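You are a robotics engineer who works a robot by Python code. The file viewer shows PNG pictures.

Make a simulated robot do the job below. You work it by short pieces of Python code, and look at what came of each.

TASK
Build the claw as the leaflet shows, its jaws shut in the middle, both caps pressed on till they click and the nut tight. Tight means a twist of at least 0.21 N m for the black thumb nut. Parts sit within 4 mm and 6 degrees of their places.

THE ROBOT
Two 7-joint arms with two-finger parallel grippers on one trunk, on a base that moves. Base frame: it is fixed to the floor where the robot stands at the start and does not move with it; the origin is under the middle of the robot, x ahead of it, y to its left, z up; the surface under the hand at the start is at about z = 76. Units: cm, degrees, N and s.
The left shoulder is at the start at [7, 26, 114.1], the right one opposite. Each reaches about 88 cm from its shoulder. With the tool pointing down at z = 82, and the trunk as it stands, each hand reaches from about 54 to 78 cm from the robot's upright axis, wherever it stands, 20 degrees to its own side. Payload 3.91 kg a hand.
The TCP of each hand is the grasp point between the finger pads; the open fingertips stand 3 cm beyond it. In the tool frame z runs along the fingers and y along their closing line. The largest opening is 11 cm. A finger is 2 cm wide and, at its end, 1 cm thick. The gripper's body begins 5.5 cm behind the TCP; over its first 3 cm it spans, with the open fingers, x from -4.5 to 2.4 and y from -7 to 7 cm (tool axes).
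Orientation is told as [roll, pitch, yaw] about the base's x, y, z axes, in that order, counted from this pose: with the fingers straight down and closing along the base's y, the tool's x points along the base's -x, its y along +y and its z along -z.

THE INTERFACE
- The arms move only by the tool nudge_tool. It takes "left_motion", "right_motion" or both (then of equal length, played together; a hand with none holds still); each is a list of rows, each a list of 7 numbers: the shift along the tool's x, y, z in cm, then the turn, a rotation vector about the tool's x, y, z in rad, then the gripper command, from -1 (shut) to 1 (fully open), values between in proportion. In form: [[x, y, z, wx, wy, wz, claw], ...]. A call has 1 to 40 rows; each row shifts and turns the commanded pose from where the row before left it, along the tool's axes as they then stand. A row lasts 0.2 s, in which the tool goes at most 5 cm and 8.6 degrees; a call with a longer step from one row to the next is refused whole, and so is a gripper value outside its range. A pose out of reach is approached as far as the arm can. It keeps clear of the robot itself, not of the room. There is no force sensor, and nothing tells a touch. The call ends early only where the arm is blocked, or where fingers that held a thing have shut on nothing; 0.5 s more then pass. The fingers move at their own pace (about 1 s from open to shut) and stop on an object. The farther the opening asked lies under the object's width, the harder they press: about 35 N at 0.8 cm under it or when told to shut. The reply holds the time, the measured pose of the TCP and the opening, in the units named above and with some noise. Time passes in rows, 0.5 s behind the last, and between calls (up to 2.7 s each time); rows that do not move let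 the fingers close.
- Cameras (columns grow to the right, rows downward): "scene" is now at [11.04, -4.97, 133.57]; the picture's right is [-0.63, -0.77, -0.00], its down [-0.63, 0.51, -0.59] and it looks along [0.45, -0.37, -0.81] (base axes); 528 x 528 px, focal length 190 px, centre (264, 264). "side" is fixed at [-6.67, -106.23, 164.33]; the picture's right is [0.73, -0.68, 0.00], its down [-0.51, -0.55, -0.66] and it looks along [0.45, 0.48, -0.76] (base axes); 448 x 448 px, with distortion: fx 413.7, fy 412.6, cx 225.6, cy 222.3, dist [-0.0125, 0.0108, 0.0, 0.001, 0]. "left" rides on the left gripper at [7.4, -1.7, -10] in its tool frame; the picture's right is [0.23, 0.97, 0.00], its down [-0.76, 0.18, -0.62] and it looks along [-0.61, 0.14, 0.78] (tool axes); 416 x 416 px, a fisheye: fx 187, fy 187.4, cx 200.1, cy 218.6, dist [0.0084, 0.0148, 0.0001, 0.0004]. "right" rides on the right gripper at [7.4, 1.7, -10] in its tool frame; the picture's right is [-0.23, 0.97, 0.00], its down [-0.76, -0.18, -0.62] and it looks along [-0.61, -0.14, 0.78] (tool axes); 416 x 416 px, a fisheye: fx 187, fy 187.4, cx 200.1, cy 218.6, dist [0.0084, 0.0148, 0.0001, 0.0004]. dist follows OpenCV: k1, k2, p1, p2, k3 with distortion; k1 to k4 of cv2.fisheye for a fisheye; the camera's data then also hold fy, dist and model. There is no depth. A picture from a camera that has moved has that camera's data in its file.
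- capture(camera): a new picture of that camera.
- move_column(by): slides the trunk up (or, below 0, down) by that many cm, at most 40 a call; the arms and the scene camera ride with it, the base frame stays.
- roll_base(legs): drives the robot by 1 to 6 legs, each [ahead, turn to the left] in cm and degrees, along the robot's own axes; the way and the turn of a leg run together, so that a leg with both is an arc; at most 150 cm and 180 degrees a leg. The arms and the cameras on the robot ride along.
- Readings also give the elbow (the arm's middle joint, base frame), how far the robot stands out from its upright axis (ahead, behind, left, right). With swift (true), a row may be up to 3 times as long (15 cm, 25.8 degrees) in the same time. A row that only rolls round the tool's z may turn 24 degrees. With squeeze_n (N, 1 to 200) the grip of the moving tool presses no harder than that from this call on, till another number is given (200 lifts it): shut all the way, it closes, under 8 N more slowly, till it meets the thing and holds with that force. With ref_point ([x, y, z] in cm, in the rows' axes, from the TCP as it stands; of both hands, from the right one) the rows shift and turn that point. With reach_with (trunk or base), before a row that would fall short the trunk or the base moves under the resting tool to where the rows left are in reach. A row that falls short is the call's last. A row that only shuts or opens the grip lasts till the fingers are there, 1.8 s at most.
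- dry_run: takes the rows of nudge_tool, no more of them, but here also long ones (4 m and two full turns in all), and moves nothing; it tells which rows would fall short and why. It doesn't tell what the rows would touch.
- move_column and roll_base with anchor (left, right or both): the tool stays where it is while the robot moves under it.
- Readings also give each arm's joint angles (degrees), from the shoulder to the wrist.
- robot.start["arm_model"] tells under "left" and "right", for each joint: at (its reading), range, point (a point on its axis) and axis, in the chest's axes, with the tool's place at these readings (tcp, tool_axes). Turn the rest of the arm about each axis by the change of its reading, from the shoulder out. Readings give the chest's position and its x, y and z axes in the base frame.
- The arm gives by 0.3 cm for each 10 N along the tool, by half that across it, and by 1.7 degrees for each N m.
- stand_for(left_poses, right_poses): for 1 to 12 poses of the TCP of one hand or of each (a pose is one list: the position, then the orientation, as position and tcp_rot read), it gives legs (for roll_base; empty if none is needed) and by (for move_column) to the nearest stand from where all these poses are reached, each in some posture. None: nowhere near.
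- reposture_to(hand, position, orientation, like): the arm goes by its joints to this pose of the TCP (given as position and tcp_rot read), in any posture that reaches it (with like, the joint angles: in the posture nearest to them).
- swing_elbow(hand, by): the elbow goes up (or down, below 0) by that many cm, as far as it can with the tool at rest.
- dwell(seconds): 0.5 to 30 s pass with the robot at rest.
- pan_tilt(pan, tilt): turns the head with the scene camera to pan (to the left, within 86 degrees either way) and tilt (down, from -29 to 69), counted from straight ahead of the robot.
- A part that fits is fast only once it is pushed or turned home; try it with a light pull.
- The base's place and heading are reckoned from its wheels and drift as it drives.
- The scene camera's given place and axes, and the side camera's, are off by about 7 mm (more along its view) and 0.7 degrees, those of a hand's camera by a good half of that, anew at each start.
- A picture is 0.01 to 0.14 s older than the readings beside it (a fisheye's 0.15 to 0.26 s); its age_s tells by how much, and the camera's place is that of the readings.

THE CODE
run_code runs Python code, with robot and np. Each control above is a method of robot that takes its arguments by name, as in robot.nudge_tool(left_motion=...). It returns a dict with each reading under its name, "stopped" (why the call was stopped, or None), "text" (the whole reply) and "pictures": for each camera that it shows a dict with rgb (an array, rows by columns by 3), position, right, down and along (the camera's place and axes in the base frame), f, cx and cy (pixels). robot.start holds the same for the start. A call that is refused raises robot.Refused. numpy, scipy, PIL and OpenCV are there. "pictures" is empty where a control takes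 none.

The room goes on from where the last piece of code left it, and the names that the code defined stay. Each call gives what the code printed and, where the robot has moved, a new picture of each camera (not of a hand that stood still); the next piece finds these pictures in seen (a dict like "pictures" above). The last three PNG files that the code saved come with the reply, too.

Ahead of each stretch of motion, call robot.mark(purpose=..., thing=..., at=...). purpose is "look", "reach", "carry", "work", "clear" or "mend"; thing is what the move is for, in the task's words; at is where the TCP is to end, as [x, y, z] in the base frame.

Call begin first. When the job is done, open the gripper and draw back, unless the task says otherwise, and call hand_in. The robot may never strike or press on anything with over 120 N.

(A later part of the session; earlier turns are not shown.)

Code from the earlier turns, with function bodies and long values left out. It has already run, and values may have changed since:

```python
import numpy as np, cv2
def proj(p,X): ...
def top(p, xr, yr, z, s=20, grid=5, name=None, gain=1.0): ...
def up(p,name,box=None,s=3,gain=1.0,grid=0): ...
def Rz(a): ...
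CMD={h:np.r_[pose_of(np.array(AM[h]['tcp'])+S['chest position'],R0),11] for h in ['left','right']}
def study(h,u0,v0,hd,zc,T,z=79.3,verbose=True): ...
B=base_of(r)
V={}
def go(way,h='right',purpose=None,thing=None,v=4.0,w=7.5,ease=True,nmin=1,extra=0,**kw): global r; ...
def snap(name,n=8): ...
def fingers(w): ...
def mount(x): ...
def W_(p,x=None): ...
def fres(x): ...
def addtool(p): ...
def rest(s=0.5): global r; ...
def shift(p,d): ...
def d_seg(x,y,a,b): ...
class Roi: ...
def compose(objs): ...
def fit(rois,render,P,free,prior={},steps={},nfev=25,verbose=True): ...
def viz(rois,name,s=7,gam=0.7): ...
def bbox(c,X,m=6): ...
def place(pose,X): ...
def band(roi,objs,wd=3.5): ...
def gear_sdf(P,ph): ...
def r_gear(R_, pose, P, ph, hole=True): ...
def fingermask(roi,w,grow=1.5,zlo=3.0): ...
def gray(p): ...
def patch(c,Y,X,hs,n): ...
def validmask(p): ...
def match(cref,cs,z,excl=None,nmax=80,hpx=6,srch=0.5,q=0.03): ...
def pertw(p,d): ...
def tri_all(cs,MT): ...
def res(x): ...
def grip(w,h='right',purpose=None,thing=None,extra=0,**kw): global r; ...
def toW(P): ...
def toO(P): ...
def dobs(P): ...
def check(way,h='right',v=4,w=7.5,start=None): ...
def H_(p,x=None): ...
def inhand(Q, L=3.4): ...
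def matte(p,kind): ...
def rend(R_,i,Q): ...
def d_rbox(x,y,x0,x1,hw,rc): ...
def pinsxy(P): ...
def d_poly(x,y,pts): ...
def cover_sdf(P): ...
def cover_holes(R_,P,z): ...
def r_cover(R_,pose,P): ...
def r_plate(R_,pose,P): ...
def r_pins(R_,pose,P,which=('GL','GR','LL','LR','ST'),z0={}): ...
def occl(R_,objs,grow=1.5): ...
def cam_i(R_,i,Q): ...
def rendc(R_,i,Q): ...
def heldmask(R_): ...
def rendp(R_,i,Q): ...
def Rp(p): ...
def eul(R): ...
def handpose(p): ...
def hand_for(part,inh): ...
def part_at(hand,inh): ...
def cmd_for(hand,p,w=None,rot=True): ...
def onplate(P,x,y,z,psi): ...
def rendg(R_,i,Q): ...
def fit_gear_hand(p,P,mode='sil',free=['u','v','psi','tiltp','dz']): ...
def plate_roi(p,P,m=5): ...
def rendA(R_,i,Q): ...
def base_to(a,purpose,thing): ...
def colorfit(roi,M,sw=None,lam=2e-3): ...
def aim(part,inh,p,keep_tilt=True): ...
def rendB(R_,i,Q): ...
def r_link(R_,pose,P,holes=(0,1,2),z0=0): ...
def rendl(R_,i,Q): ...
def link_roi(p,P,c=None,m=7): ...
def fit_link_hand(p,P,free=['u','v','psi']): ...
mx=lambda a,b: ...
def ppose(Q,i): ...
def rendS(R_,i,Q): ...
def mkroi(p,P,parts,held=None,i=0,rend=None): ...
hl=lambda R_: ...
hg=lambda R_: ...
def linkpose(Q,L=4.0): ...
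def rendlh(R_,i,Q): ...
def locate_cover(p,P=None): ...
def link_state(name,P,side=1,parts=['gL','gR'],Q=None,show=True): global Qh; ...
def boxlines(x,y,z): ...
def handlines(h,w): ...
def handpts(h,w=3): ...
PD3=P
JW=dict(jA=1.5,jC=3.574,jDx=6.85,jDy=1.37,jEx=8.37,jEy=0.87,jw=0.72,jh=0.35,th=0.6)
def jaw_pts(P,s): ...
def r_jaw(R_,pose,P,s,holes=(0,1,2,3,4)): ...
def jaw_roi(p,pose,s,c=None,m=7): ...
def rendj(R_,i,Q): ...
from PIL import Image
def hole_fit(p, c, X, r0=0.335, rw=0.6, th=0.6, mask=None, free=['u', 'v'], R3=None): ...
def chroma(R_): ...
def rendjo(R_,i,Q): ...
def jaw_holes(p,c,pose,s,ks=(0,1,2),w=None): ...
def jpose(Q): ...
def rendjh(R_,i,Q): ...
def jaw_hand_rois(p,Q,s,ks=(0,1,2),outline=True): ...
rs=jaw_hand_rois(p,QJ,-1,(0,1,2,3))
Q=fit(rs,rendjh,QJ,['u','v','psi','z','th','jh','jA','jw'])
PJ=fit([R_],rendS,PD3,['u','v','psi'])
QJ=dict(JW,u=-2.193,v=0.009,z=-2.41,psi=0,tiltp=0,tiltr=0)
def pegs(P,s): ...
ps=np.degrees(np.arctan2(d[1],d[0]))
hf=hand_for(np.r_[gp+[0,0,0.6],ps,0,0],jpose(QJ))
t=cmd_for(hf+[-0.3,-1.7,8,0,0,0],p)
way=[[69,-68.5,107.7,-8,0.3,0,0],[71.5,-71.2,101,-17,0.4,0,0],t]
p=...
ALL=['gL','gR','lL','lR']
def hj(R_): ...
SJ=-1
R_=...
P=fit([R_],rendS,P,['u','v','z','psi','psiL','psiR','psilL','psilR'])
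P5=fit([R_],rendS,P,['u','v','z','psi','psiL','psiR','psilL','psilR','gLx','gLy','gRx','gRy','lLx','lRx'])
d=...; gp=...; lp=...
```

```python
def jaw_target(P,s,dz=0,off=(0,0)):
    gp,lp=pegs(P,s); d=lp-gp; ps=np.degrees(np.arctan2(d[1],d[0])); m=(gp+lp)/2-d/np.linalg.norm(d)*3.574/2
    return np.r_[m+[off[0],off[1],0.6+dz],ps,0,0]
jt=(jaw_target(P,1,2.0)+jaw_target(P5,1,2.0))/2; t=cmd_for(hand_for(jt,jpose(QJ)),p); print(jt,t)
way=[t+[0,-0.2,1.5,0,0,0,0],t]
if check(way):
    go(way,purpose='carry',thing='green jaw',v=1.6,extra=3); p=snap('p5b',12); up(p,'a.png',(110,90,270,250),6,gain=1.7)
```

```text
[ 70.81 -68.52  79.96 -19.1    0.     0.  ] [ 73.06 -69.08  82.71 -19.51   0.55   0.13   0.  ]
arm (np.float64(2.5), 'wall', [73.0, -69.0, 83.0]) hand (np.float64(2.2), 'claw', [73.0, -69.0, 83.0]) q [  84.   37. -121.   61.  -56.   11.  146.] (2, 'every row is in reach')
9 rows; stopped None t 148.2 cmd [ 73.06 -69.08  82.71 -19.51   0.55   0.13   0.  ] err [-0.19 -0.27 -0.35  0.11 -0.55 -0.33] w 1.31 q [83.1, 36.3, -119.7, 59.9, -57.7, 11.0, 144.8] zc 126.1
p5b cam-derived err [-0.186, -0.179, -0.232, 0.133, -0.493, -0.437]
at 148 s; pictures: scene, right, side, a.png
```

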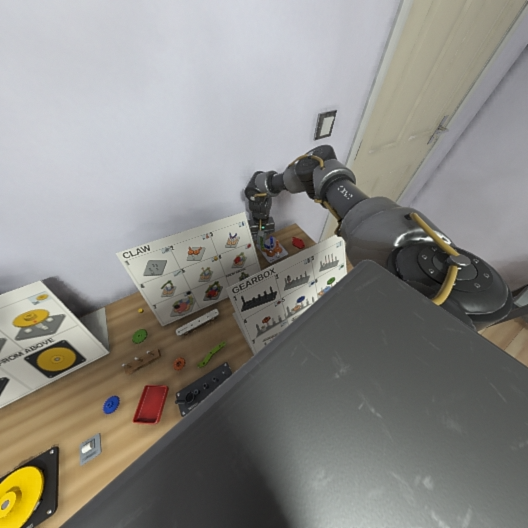

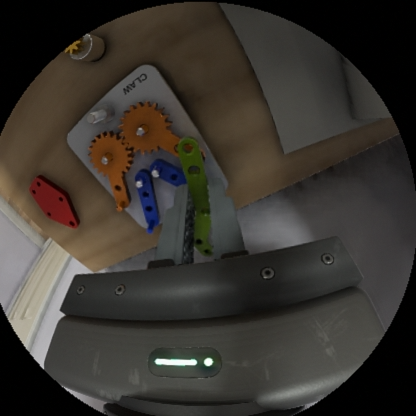

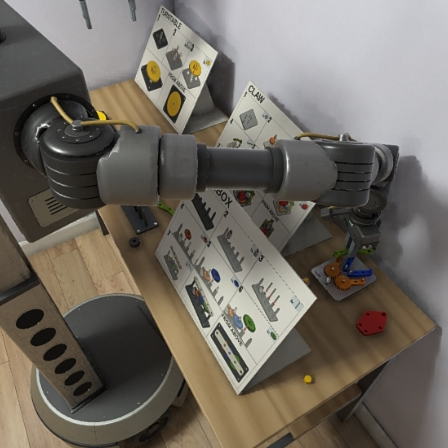

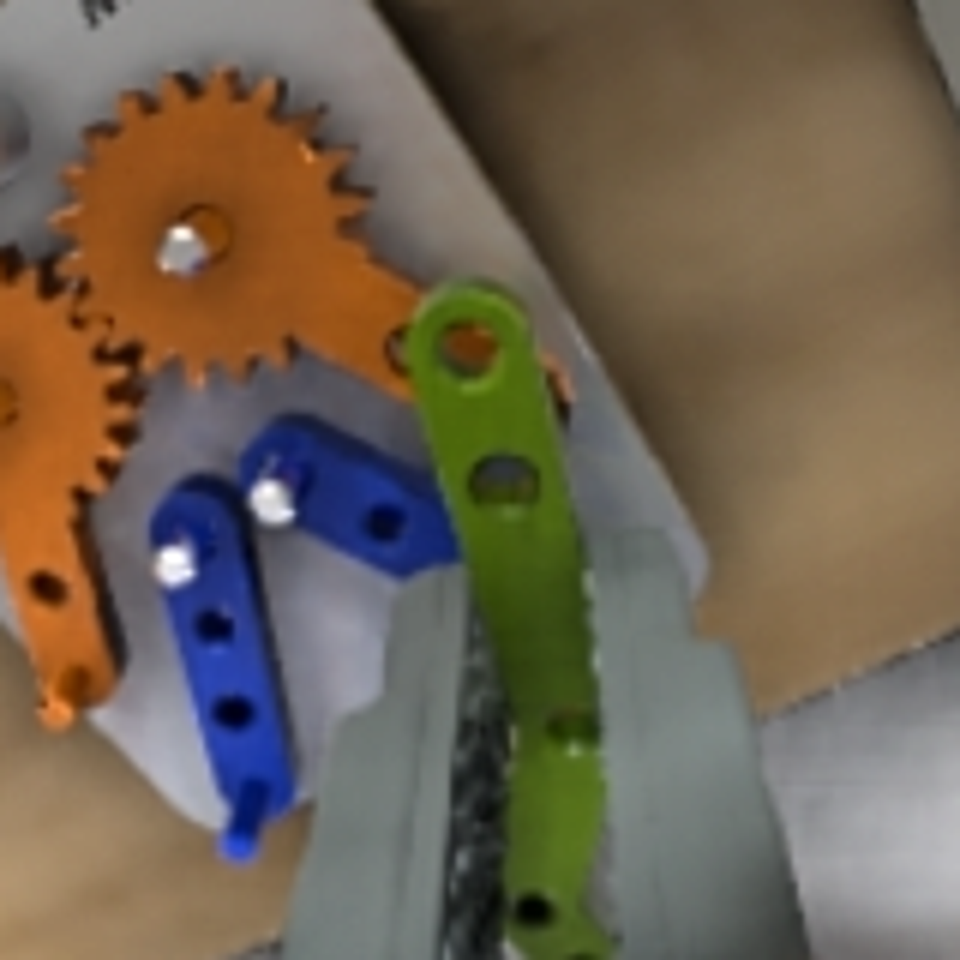

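```python
Pb=dict(P5)
for it in range(2):
    R_=mkroi(p,Pb,ALL,hj); Pb=fit([R_],rendS,Pb,['u','v','z','psi'])
Q=dict(Pb,u1=P5['u'],v1=P5['v'],z1=P5['z'],psi1=P5['psi'])
rs=[mkroi(p,Q,ALL,hj,0),mkroi(V['p5a'],Q,ALL,hj,1)]
P6=fit(rs,rendS,Q,['u','v','z','psi','u1','v1','z1','psi1','psiL','psiR','psilL','psilR','gLx','gLy','gRx','gRy','lLx','lRx','lLy','lRy'])
P7=fit(rs[:1],rendS,P6,['u','v','z','psi','psiL','psiR','psilL','psilR','gLx','gLy','gRx','gRy','lLx','lRx','lLy','lRy'])
def jaw_off(p,P,s):
    jp=part_at(handpose(p),jpose(QJ)); gp,lp=pegs(P,s); Rh=Rz(jp[3]).T
    b=jp[:3]+Rp(jp)@[0,0,-.6]; c_=jp[:3]+Rp(jp)@[3.574,0,-.6]
    print('B-peg (hand xy)',np.round(Rh@(b-gp-[0,0,1.17]),3).tolist(),'C-peg',np.round(Rh@(c_-lp-[0,0,1.5]),3).tolist(),'tilt',jp[4:])
for PP in(Pb,P6,P7): jaw_off(p,PP,1)
fit(rs,rendS,P6,['u'],verbose=False); viz(rs[:1],'a.png')
rj=jaw_hand_rois(p,QJ,-1,(0,1,2,3)); Q=fit(rj,rendjh,QJ,['u','v','psi']); viz(rj,'b.png',10)
```

```text
cost 2052 u=66.474(0.004) v=-72.446(0.006) z=76.905(0.011) psi=-2.131(0.054)
cost 2057 u=66.474(0.004) v=-72.446(0.006) z=76.905(0.011) psi=-2.131(0.054)
cost 2989 u=66.480(0.006) v=-72.435(0.006) z=76.885(0.013) psi=-2.098(0.082) u1=66.358(0.007) v1=-72.474(0.008) z1=76.749(0.023) psi1=-2.006(0.098) psiL=26.397(0.180) psiR=-27.539(0.127) psilL=27.332(0.527) psilR=-27.620(0.302) gLx=-0.025(0.010) gLy=-0.042(0.008) gRx=-0.008(0.009) gRy=-0.121(0.007) lLx=0.011(0.025) lRx=0.005(0.018) lLy=-0.061(0.026) lRy=-0.019(0.017)
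cost 1727 u=66.483(0.007) v=-72.431(0.007) z=76.878(0.014) psi=-2.075(0.093) psiL=26.385(0.225) psiR=-27.537(0.153) psilL=26.652(1.670) psilR=-27.720(0.335) gLx=-0.029(0.012) gLy=-0.057(0.010) gRx=-0.015(0.011) gRy=-0.143(0.009) lLx=0.004(0.035) lRx=0.005(0.021) lLy=-0.061(0.037) lRy=-0.027(0.019)
B-peg (hand xy) [-0.099, -0.081, 0.79] C-peg [-0.067, -0.076, 0.463] tilt [ 0.06 -0.31]
B-peg (hand xy) [-0.078, -0.067, 0.809] C-peg [-0.063, -0.075, 0.483] tilt [ 0.06 -0.31]
B-peg (hand xy) [-0.079, -0.057, 0.817] C-peg [-0.096, -0.039, 0.491] tilt [ 0.06 -0.31]
cost 280 u=-2.220(0.019) v=-0.012(0.016) psi=0.200(0.339)
at 148 s; pictures: a.png, b.png
```

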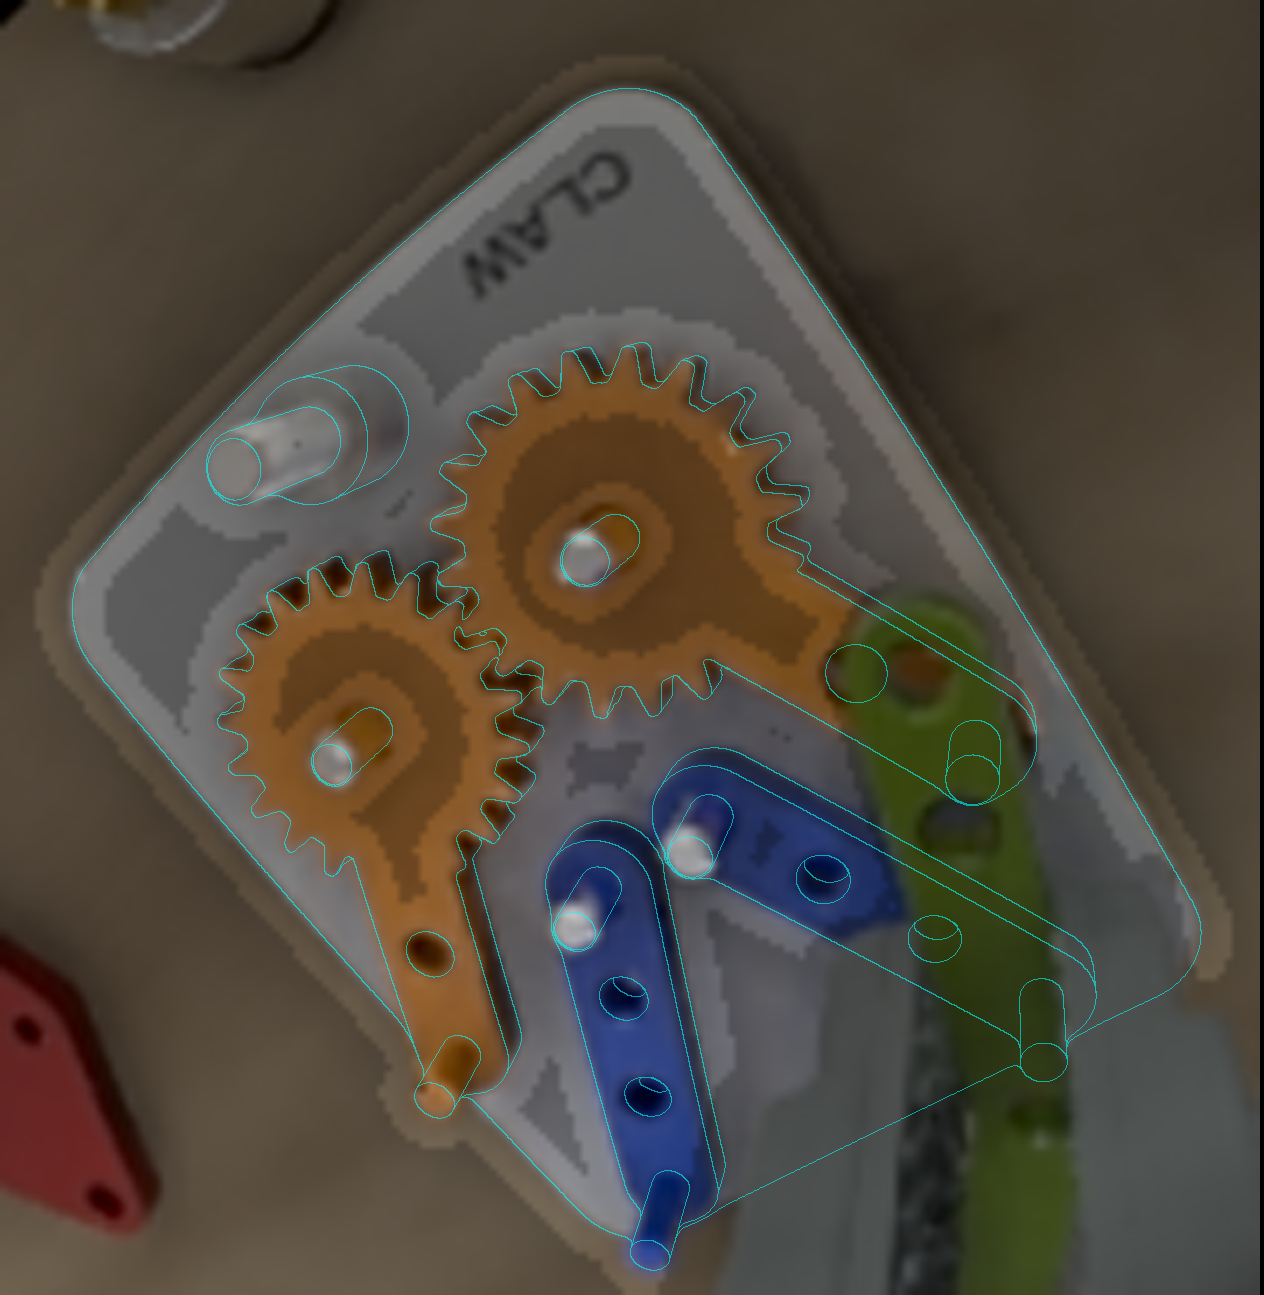

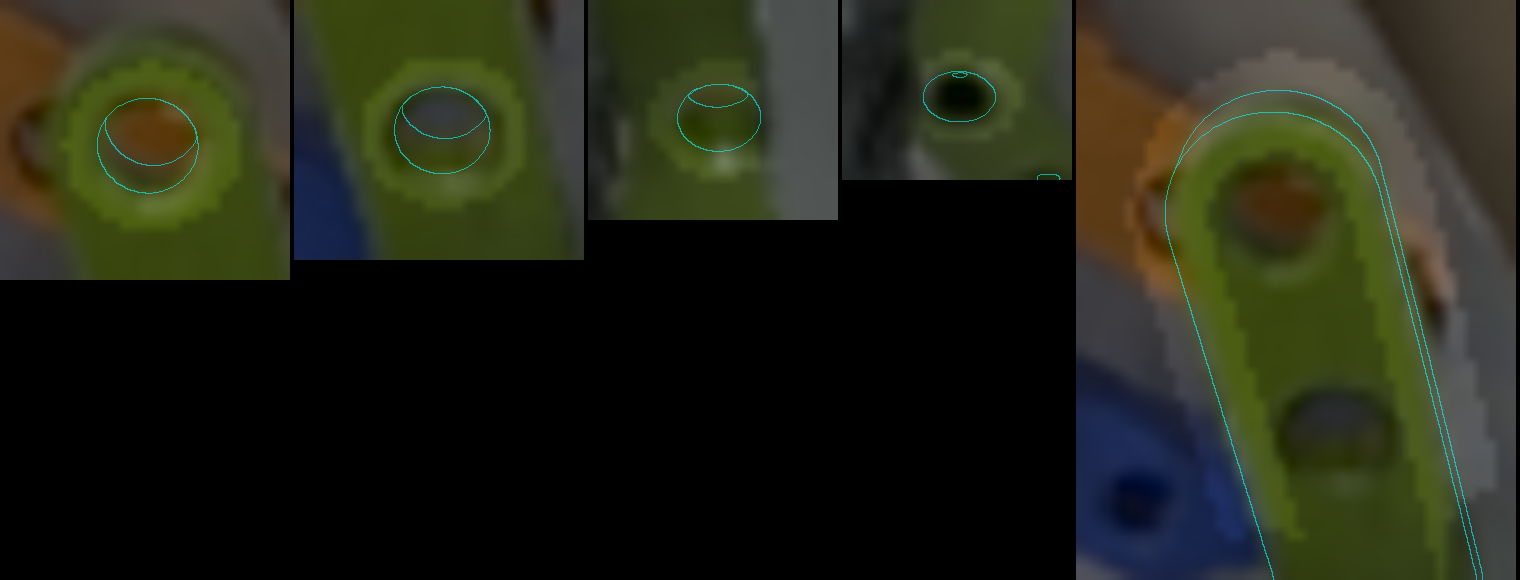

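```python
def step(dx,dy,dz,dpsi=0,purpose='carry',thing='green jaw',v=0.3,extra=2,dp=0,dr=0,**kw):
    c=CMD['right'].copy(); c[:3]+=Rz(c[3])@[dx,dy,dz]; c[3]+=dpsi; c[4]+=dp; c[5]+=dr; go([c],purpose=purpose,thing=thing,v=v,extra=extra,ease=False,**kw)
def jaw_state(name,P,s,parts=ALL,held=None):
    global p
    p=snap(name,10)
    for it in range(2):
        R_=mkroi(p,P,parts,held or hj); P=fit([R_],rendS,P,['u','v','z','psi'],verbose=it==1)
    jaw_off(p,P,s); up(p,'a.png',(160,125,240,235),10,gain=2.0); return P
step(0.09,0.07,-0.38)
P8=jaw_state('p5c',P6,1)
```

```text
4 rows; stopped None t 149.1 cmd [ 73.17 -69.04  82.33 -19.51   0.55   0.13   0.  ] err [-0.11 -0.24 -0.3   0.11 -0.55 -0.23] w 1.31 q [82.5, 35.8, -119.7, 58.9, -57.4, 11.2, 144.5] zc 126.1
p5c cam-derived err [-0.342, -0.042, -0.253, -0.003, -0.476, -0.349]
cost 1842 u=66.387(0.004) v=-72.357(0.006) z=76.893(0.011) psi=-2.284(0.050)
B-peg (hand xy) [-0.083, 0.057, 0.401] C-peg [-0.068, 0.052, 0.075] tilt [ 0.08 -0.22]
at 149 s; pictures: scene, right, side, a.png
```

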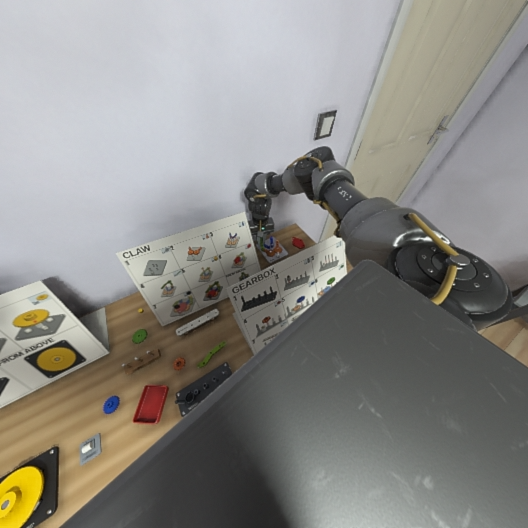

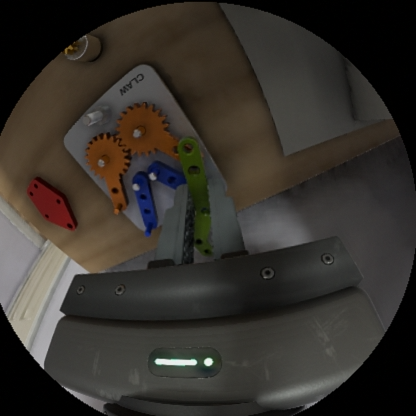

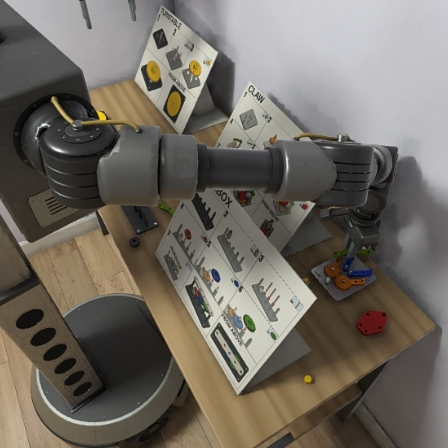

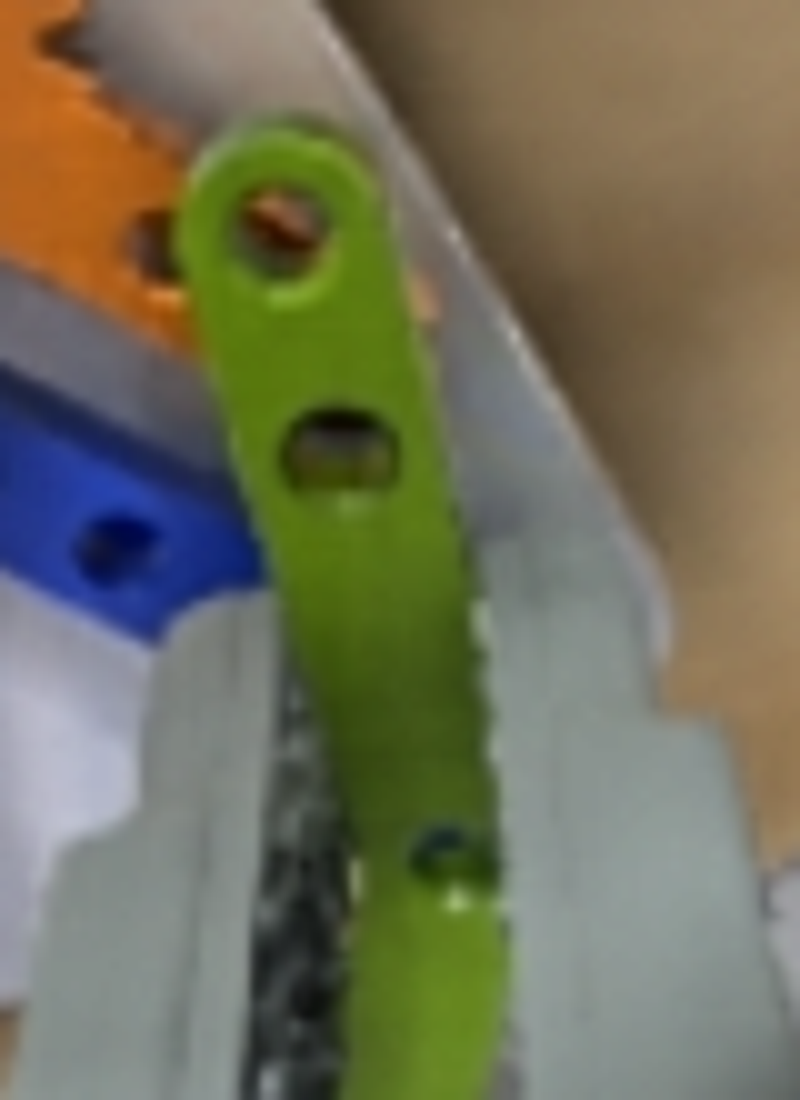

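```python
step(0.085,-0.04,-0.02)
P8=jaw_state('p5d',P8,1)
```

```text
3 rows; stopped None t 150.0 cmd [ 73.24 -69.11  82.31 -19.51   0.55   0.13   0.  ] err [-0.19 -0.25 -0.3   0.11 -0.55 -0.43] w 1.31 q [82.5, 35.6, -119.8, 58.3, -57.4, 11.6, 144.2] zc 126.1
p5d cam-derived err [-0.172, -0.228, -0.281, 0.027, -0.641, -0.428]
cost 1957 u=66.493(0.004) v=-72.495(0.006) z=76.867(0.011) psi=-2.210(0.051)
B-peg (hand xy) [0.075, -0.016, 0.385] C-peg [0.09, -0.024, 0.049] tilt [-0.09 -0.3 ]
at 150 s; pictures: scene, side, a.png
```

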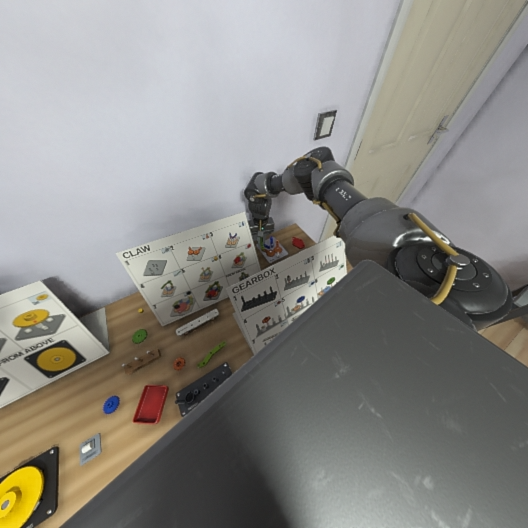

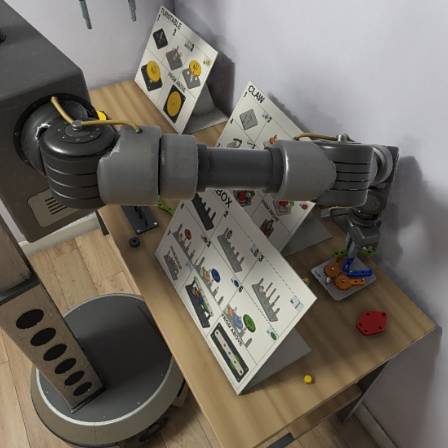

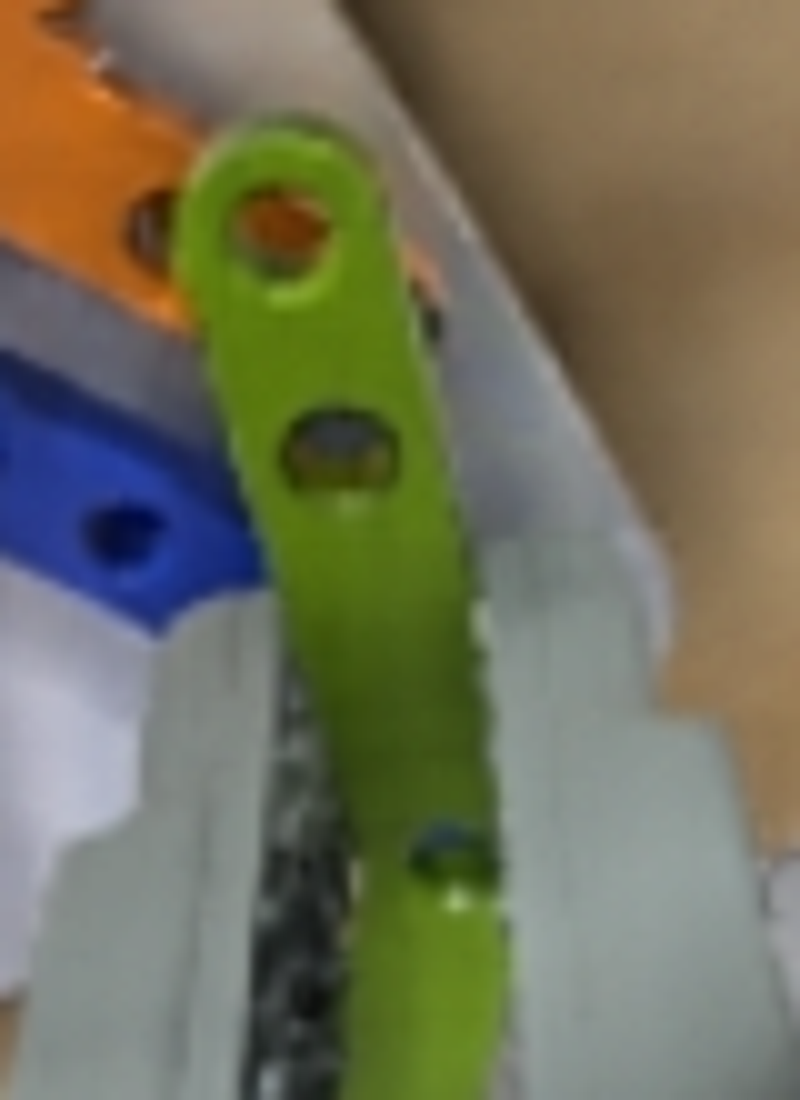

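```python
step(-0.02,0.0,-0.28,v=0.1)
P8=jaw_state('p5e',P8,1)
rj=jaw_hand_rois(p,QJ,-1,(0,1,2,3)); Q=fit(rj,rendjh,QJ,['u','v','psi'])
```

```text
5 rows; stopped None t 151.1 cmd [ 73.22 -69.1   82.03 -19.51   0.55   0.13   0.  ] err [-0.2  -0.28 -0.36  0.01 -0.55 -0.33] w 1.31 q [82.1, 35.6, -119.7, 58.2, -57.1, 11.4, 144.2] zc 126.1
p5e cam-derived err [-0.29, -0.127, -0.303, 0.173, -0.549, -0.308]
cost 2175 u=66.435(0.004) v=-72.449(0.005) z=76.863(0.010) psi=-2.079(0.048)
B-peg (hand xy) [-0.003, 0.01, 0.083] C-peg [0.012, 0.003, -0.247] tilt [ 0.   -0.18]
cost 233 u=-2.217(0.016) v=-0.003(0.015) psi=-0.007(0.321)
at 151 s; pictures: scene, right, side, a.png
```

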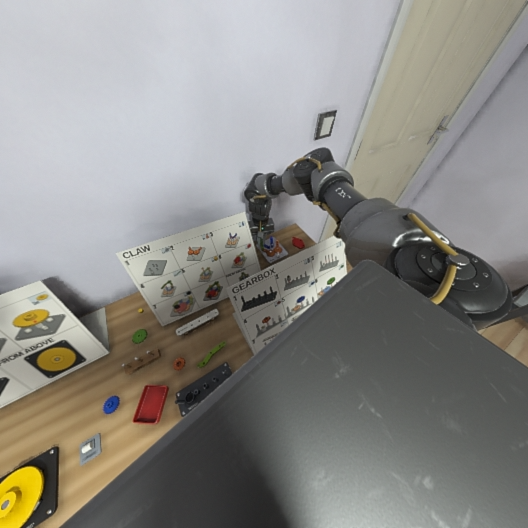

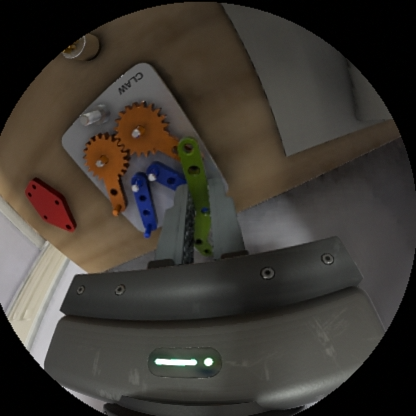

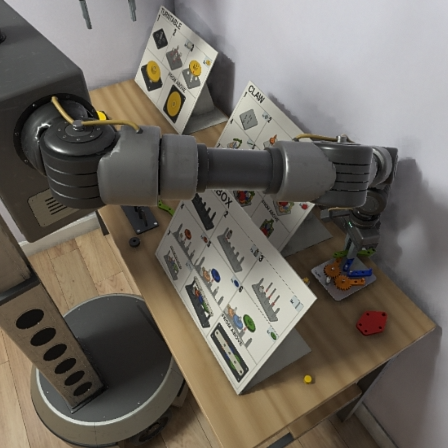

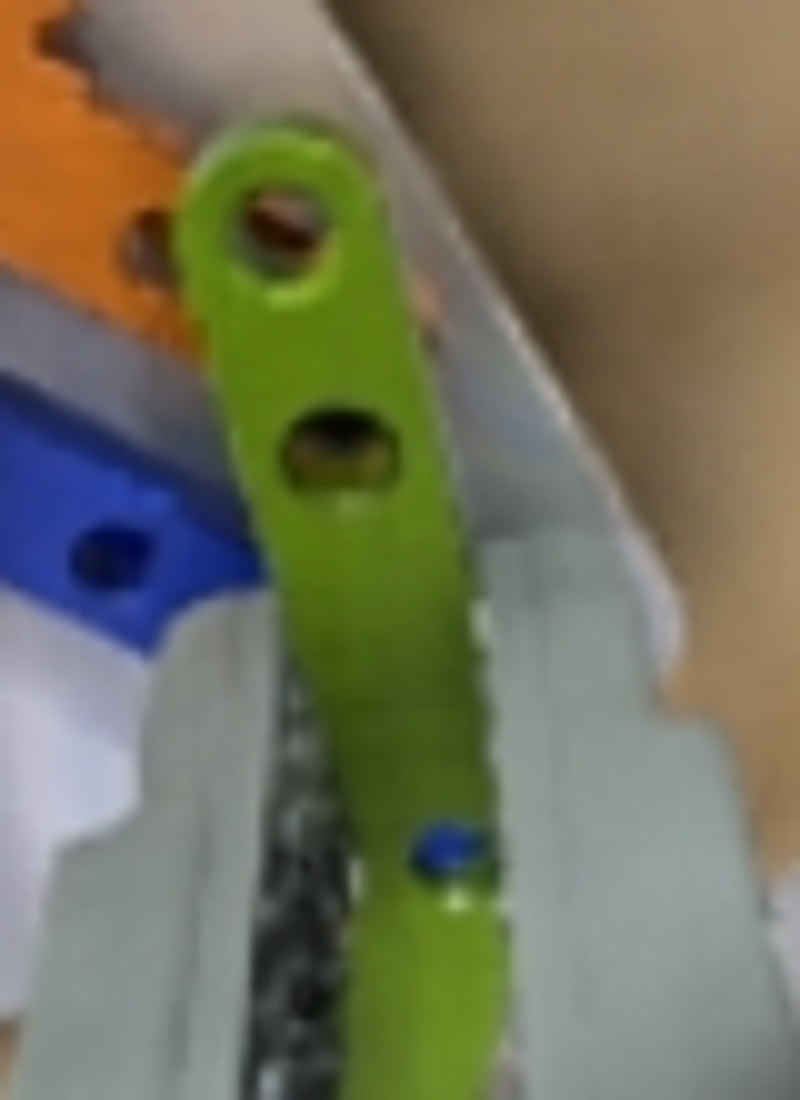

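```python
p=snap('p5e',24)
def ov(p,P,box,s=16,gain=2.5,name='a.png',side=1):
    im=np.clip(p['rgb'].astype(float)*gain,0,255).astype(np.uint8)[box[1]:box[3],box[0]:box[2]]; im=cv2.resize(im,None,fx=s,fy=s,interpolation=cv2.INTER_CUBIC); im0=im.copy()
    a=np.linspace(0,2*np.pi,40); ci=np.c_[np.cos(a),np.sin(a),0*a]
    def dr(c,X,col): cv2.polylines(im,[np.round((proj(c,X)-box[:2]+0.5)*s).astype(np.int32)],False,col,1,cv2.LINE_AA)
    gp,lp=pegs(P,side); c=W_(p)
    dr(c,gp+ci*.28+[0,0,1.17],(255,255,0)); dr(c,gp+ci*.71,(255,0,255)); dr(c,gp+ci*.28,(255,0,255)); dr(c,lp+ci*.28+[0,0,1.5],(255,255,0))
    for x in(-1.6,0,3.574):
        for z in(0,-.6): dr(H_(p),place(jpose(QJ),ci*.328+[x,0,z]),(0,255,255))
    Image.fromarray(np.hstack([im0,im])).save(name)
ov(p,P8,(170,132,220,222),12)
ov(V['p5a'],dict(P6,u=P6['u1'],v=P6['v1'],z=P6['z1'],psi=P6['psi1']),(190,115,235,180),14,2,'b.png')
```

```text
p5e cam-derived err [-0.29, -0.127, -0.303, 0.173, -0.549, -0.308]
at 151 s; pictures: a.png, b.png
```

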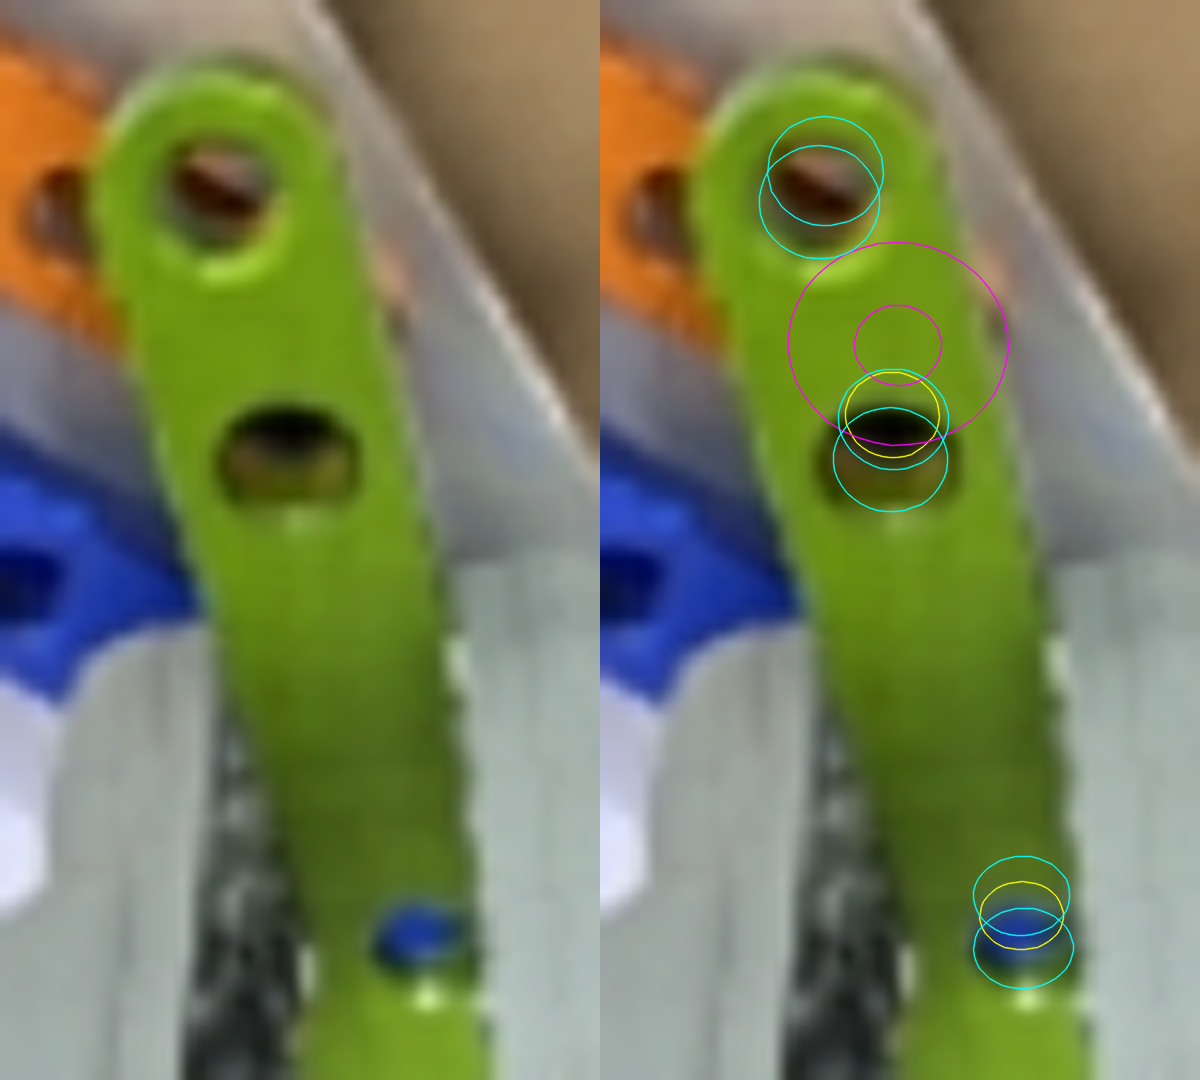

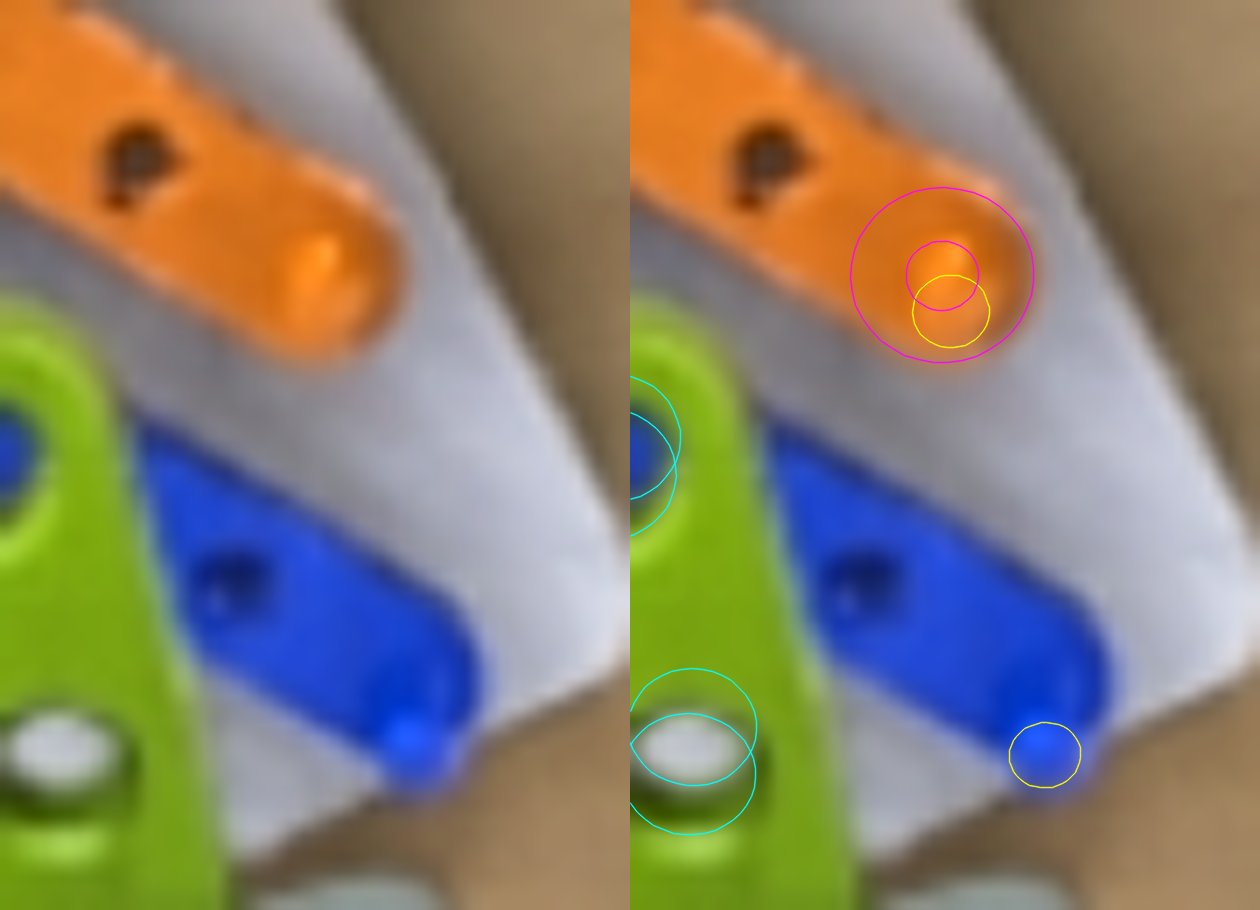

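```python
step(0.0,0.0,-0.35,v=0.12)
P8=jaw_state('p5f',P8,1); ov(p,P8,(170,132,220,222),12)
```

```text
5 rows; stopped None t 152.2 cmd [ 73.22 -69.1   81.68 -19.51   0.55   0.13   0.  ] err [-0.14 -0.36 -0.4   0.01 -0.55 -0.33] w 1.31 q [81.6, 35.4, -119.7, 57.6, -56.8, 11.5, 143.9] zc 126.1
p5f cam-derived err [-0.275, -0.252, -0.315, 0.094, -0.49, -0.328]
cost 2038 u=66.441(0.004) v=-72.507(0.005) z=76.842(0.010) psi=-2.256(0.049)
B-peg (hand xy) [0.016, -0.039, -0.261] C-peg [0.031, -0.04, -0.587] tilt [ 0.06 -0.2 ]
at 152 s; pictures: scene, right, side, a.png
```

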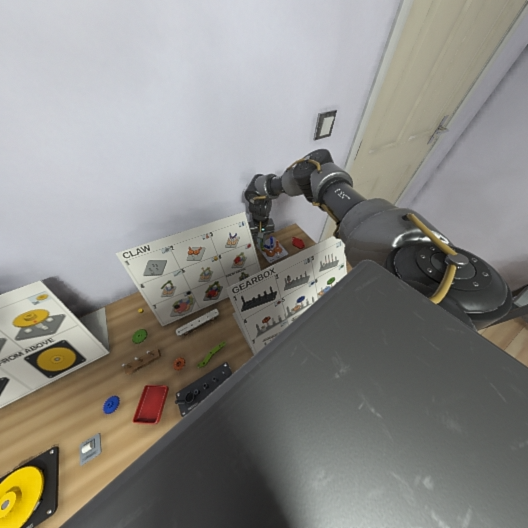

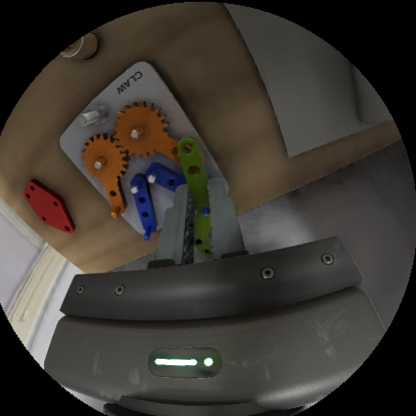

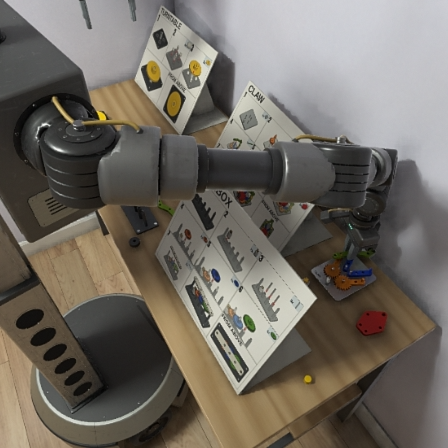

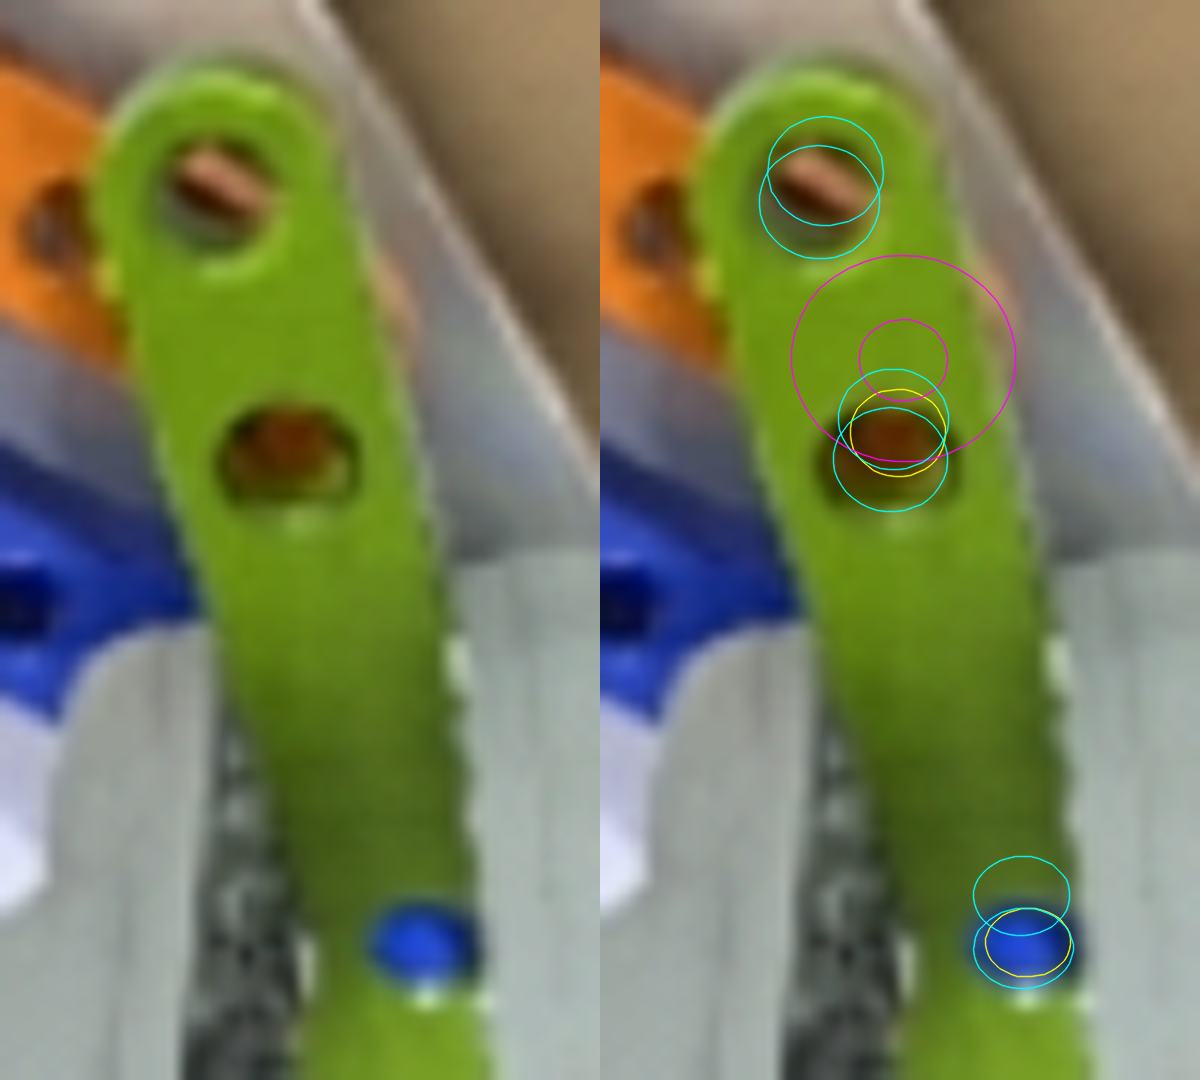

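```python
step(-0.01,0.02,-0.85,v=0.2,extra=1)
P8=jaw_state('p5g',P8,1); ov(p,P8,(170,132,220,222),12)
```

```text
6 rows; stopped None t 153.5 cmd [ 73.21 -69.08  80.83 -19.51   0.55   0.13   0.  ] err [-0.21 -0.34 -0.22  0.01 -0.35 -0.33] w 1.31 q [80.6, 34.9, -119.7, 56.2, -56.1, 11.6, 143.5] zc 126.08
p5g cam-derived err [-0.313, -0.279, -0.116, -0.033, -0.381, -0.499]
cost 2860 u=66.397(0.004) v=-72.443(0.005) z=76.903(0.009) psi=-2.357(0.046)
B-peg (hand xy) [0.038, -0.102, -0.976] C-peg [0.053, -0.105, -1.296] tilt [ 0.17 -0.37]
at 154 s; pictures: scene, right, side, a.png
```

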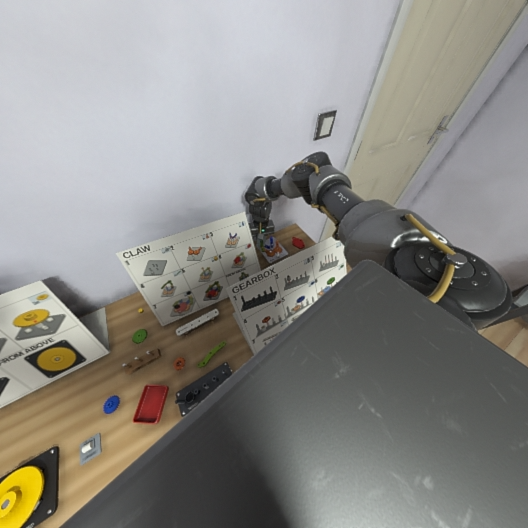

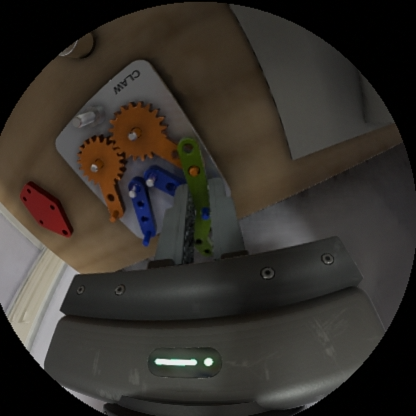

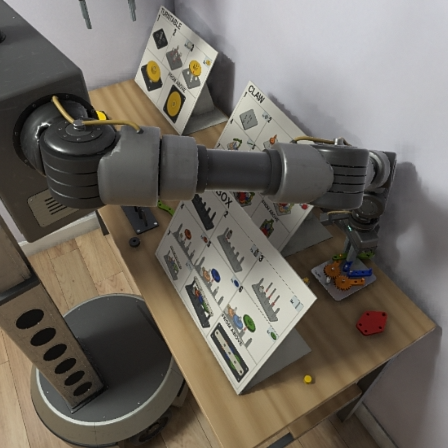

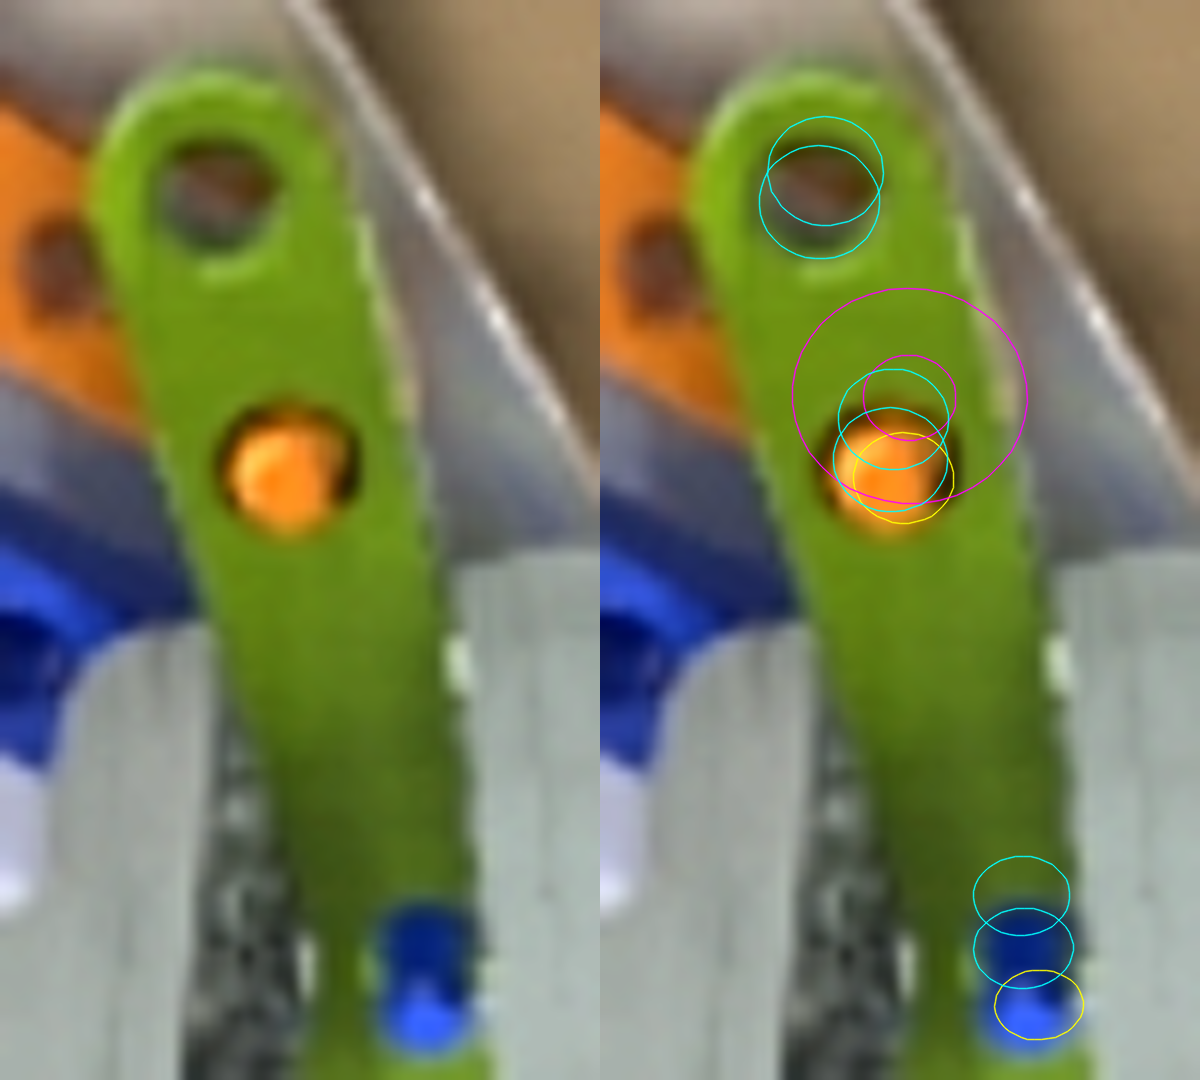

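```python
top(W_(V['j1e']),(28,58),(-48,-18),76.6,28,2,'a.png',1.8)
top(W_(V['j1a']),(28,58),(-48,-18),76.6,28,2,'b.png',1.5)
g2=place((42.1,-32.6,76.6,97),[2.2,0,0]); print(g2)
for hd in (7.2,15,-5):
    print(hd); study('right',B[0],B[1],hd,126.1,{'j2':(g2[0],g2[1],97)},79.1); study('right',B[0],B[1],hd,126.1,{'j2h':(g2[0]+4,g2[1],97)},107)
```

```text
[ 41.83 -30.42  76.6 ]
7.2
j2 sw[-82,-33] m17 [  78.   -6. -122.  105.  -63.  -20.  110.] elbow [ 54. -47. 116.] arm 5.0 gear hand 1.1 gear
j2h sw[-62,-6] m22 [ 121.   -0. -109.  122.  -58.   16.  122.] elbow [ 51. -51. 144.] arm 17.9 gear hand 10.5 gear
15
j2 sw[-72,-36] m21 [  80.   -1. -126.  112.  -59.  -23.  118.] elbow [ 57. -44. 117.] arm 5.8 gear hand 1.1 gear
j2h sw[-28,-28] m14 [ 134.   -0. -127.  130.  -36.   14.  130.] elbow [ 49. -47. 151.] arm 17.9 gear hand 10.5 gear
-5
j2 sw[-79,-49] m10 [  70.  -12. -112.   93.  -74.  -20.   94.] elbow [ 48. -52. 113.] arm 2.1 gear hand 1.1 gear
j2h sw[-64,-14] m13 [112. -10. -98. 109. -71.  17. 108.] elbow [ 48. -53. 140.] arm 17.9 gear hand 10.5 gear
at 154 s; pictures: a.png, b.png
```

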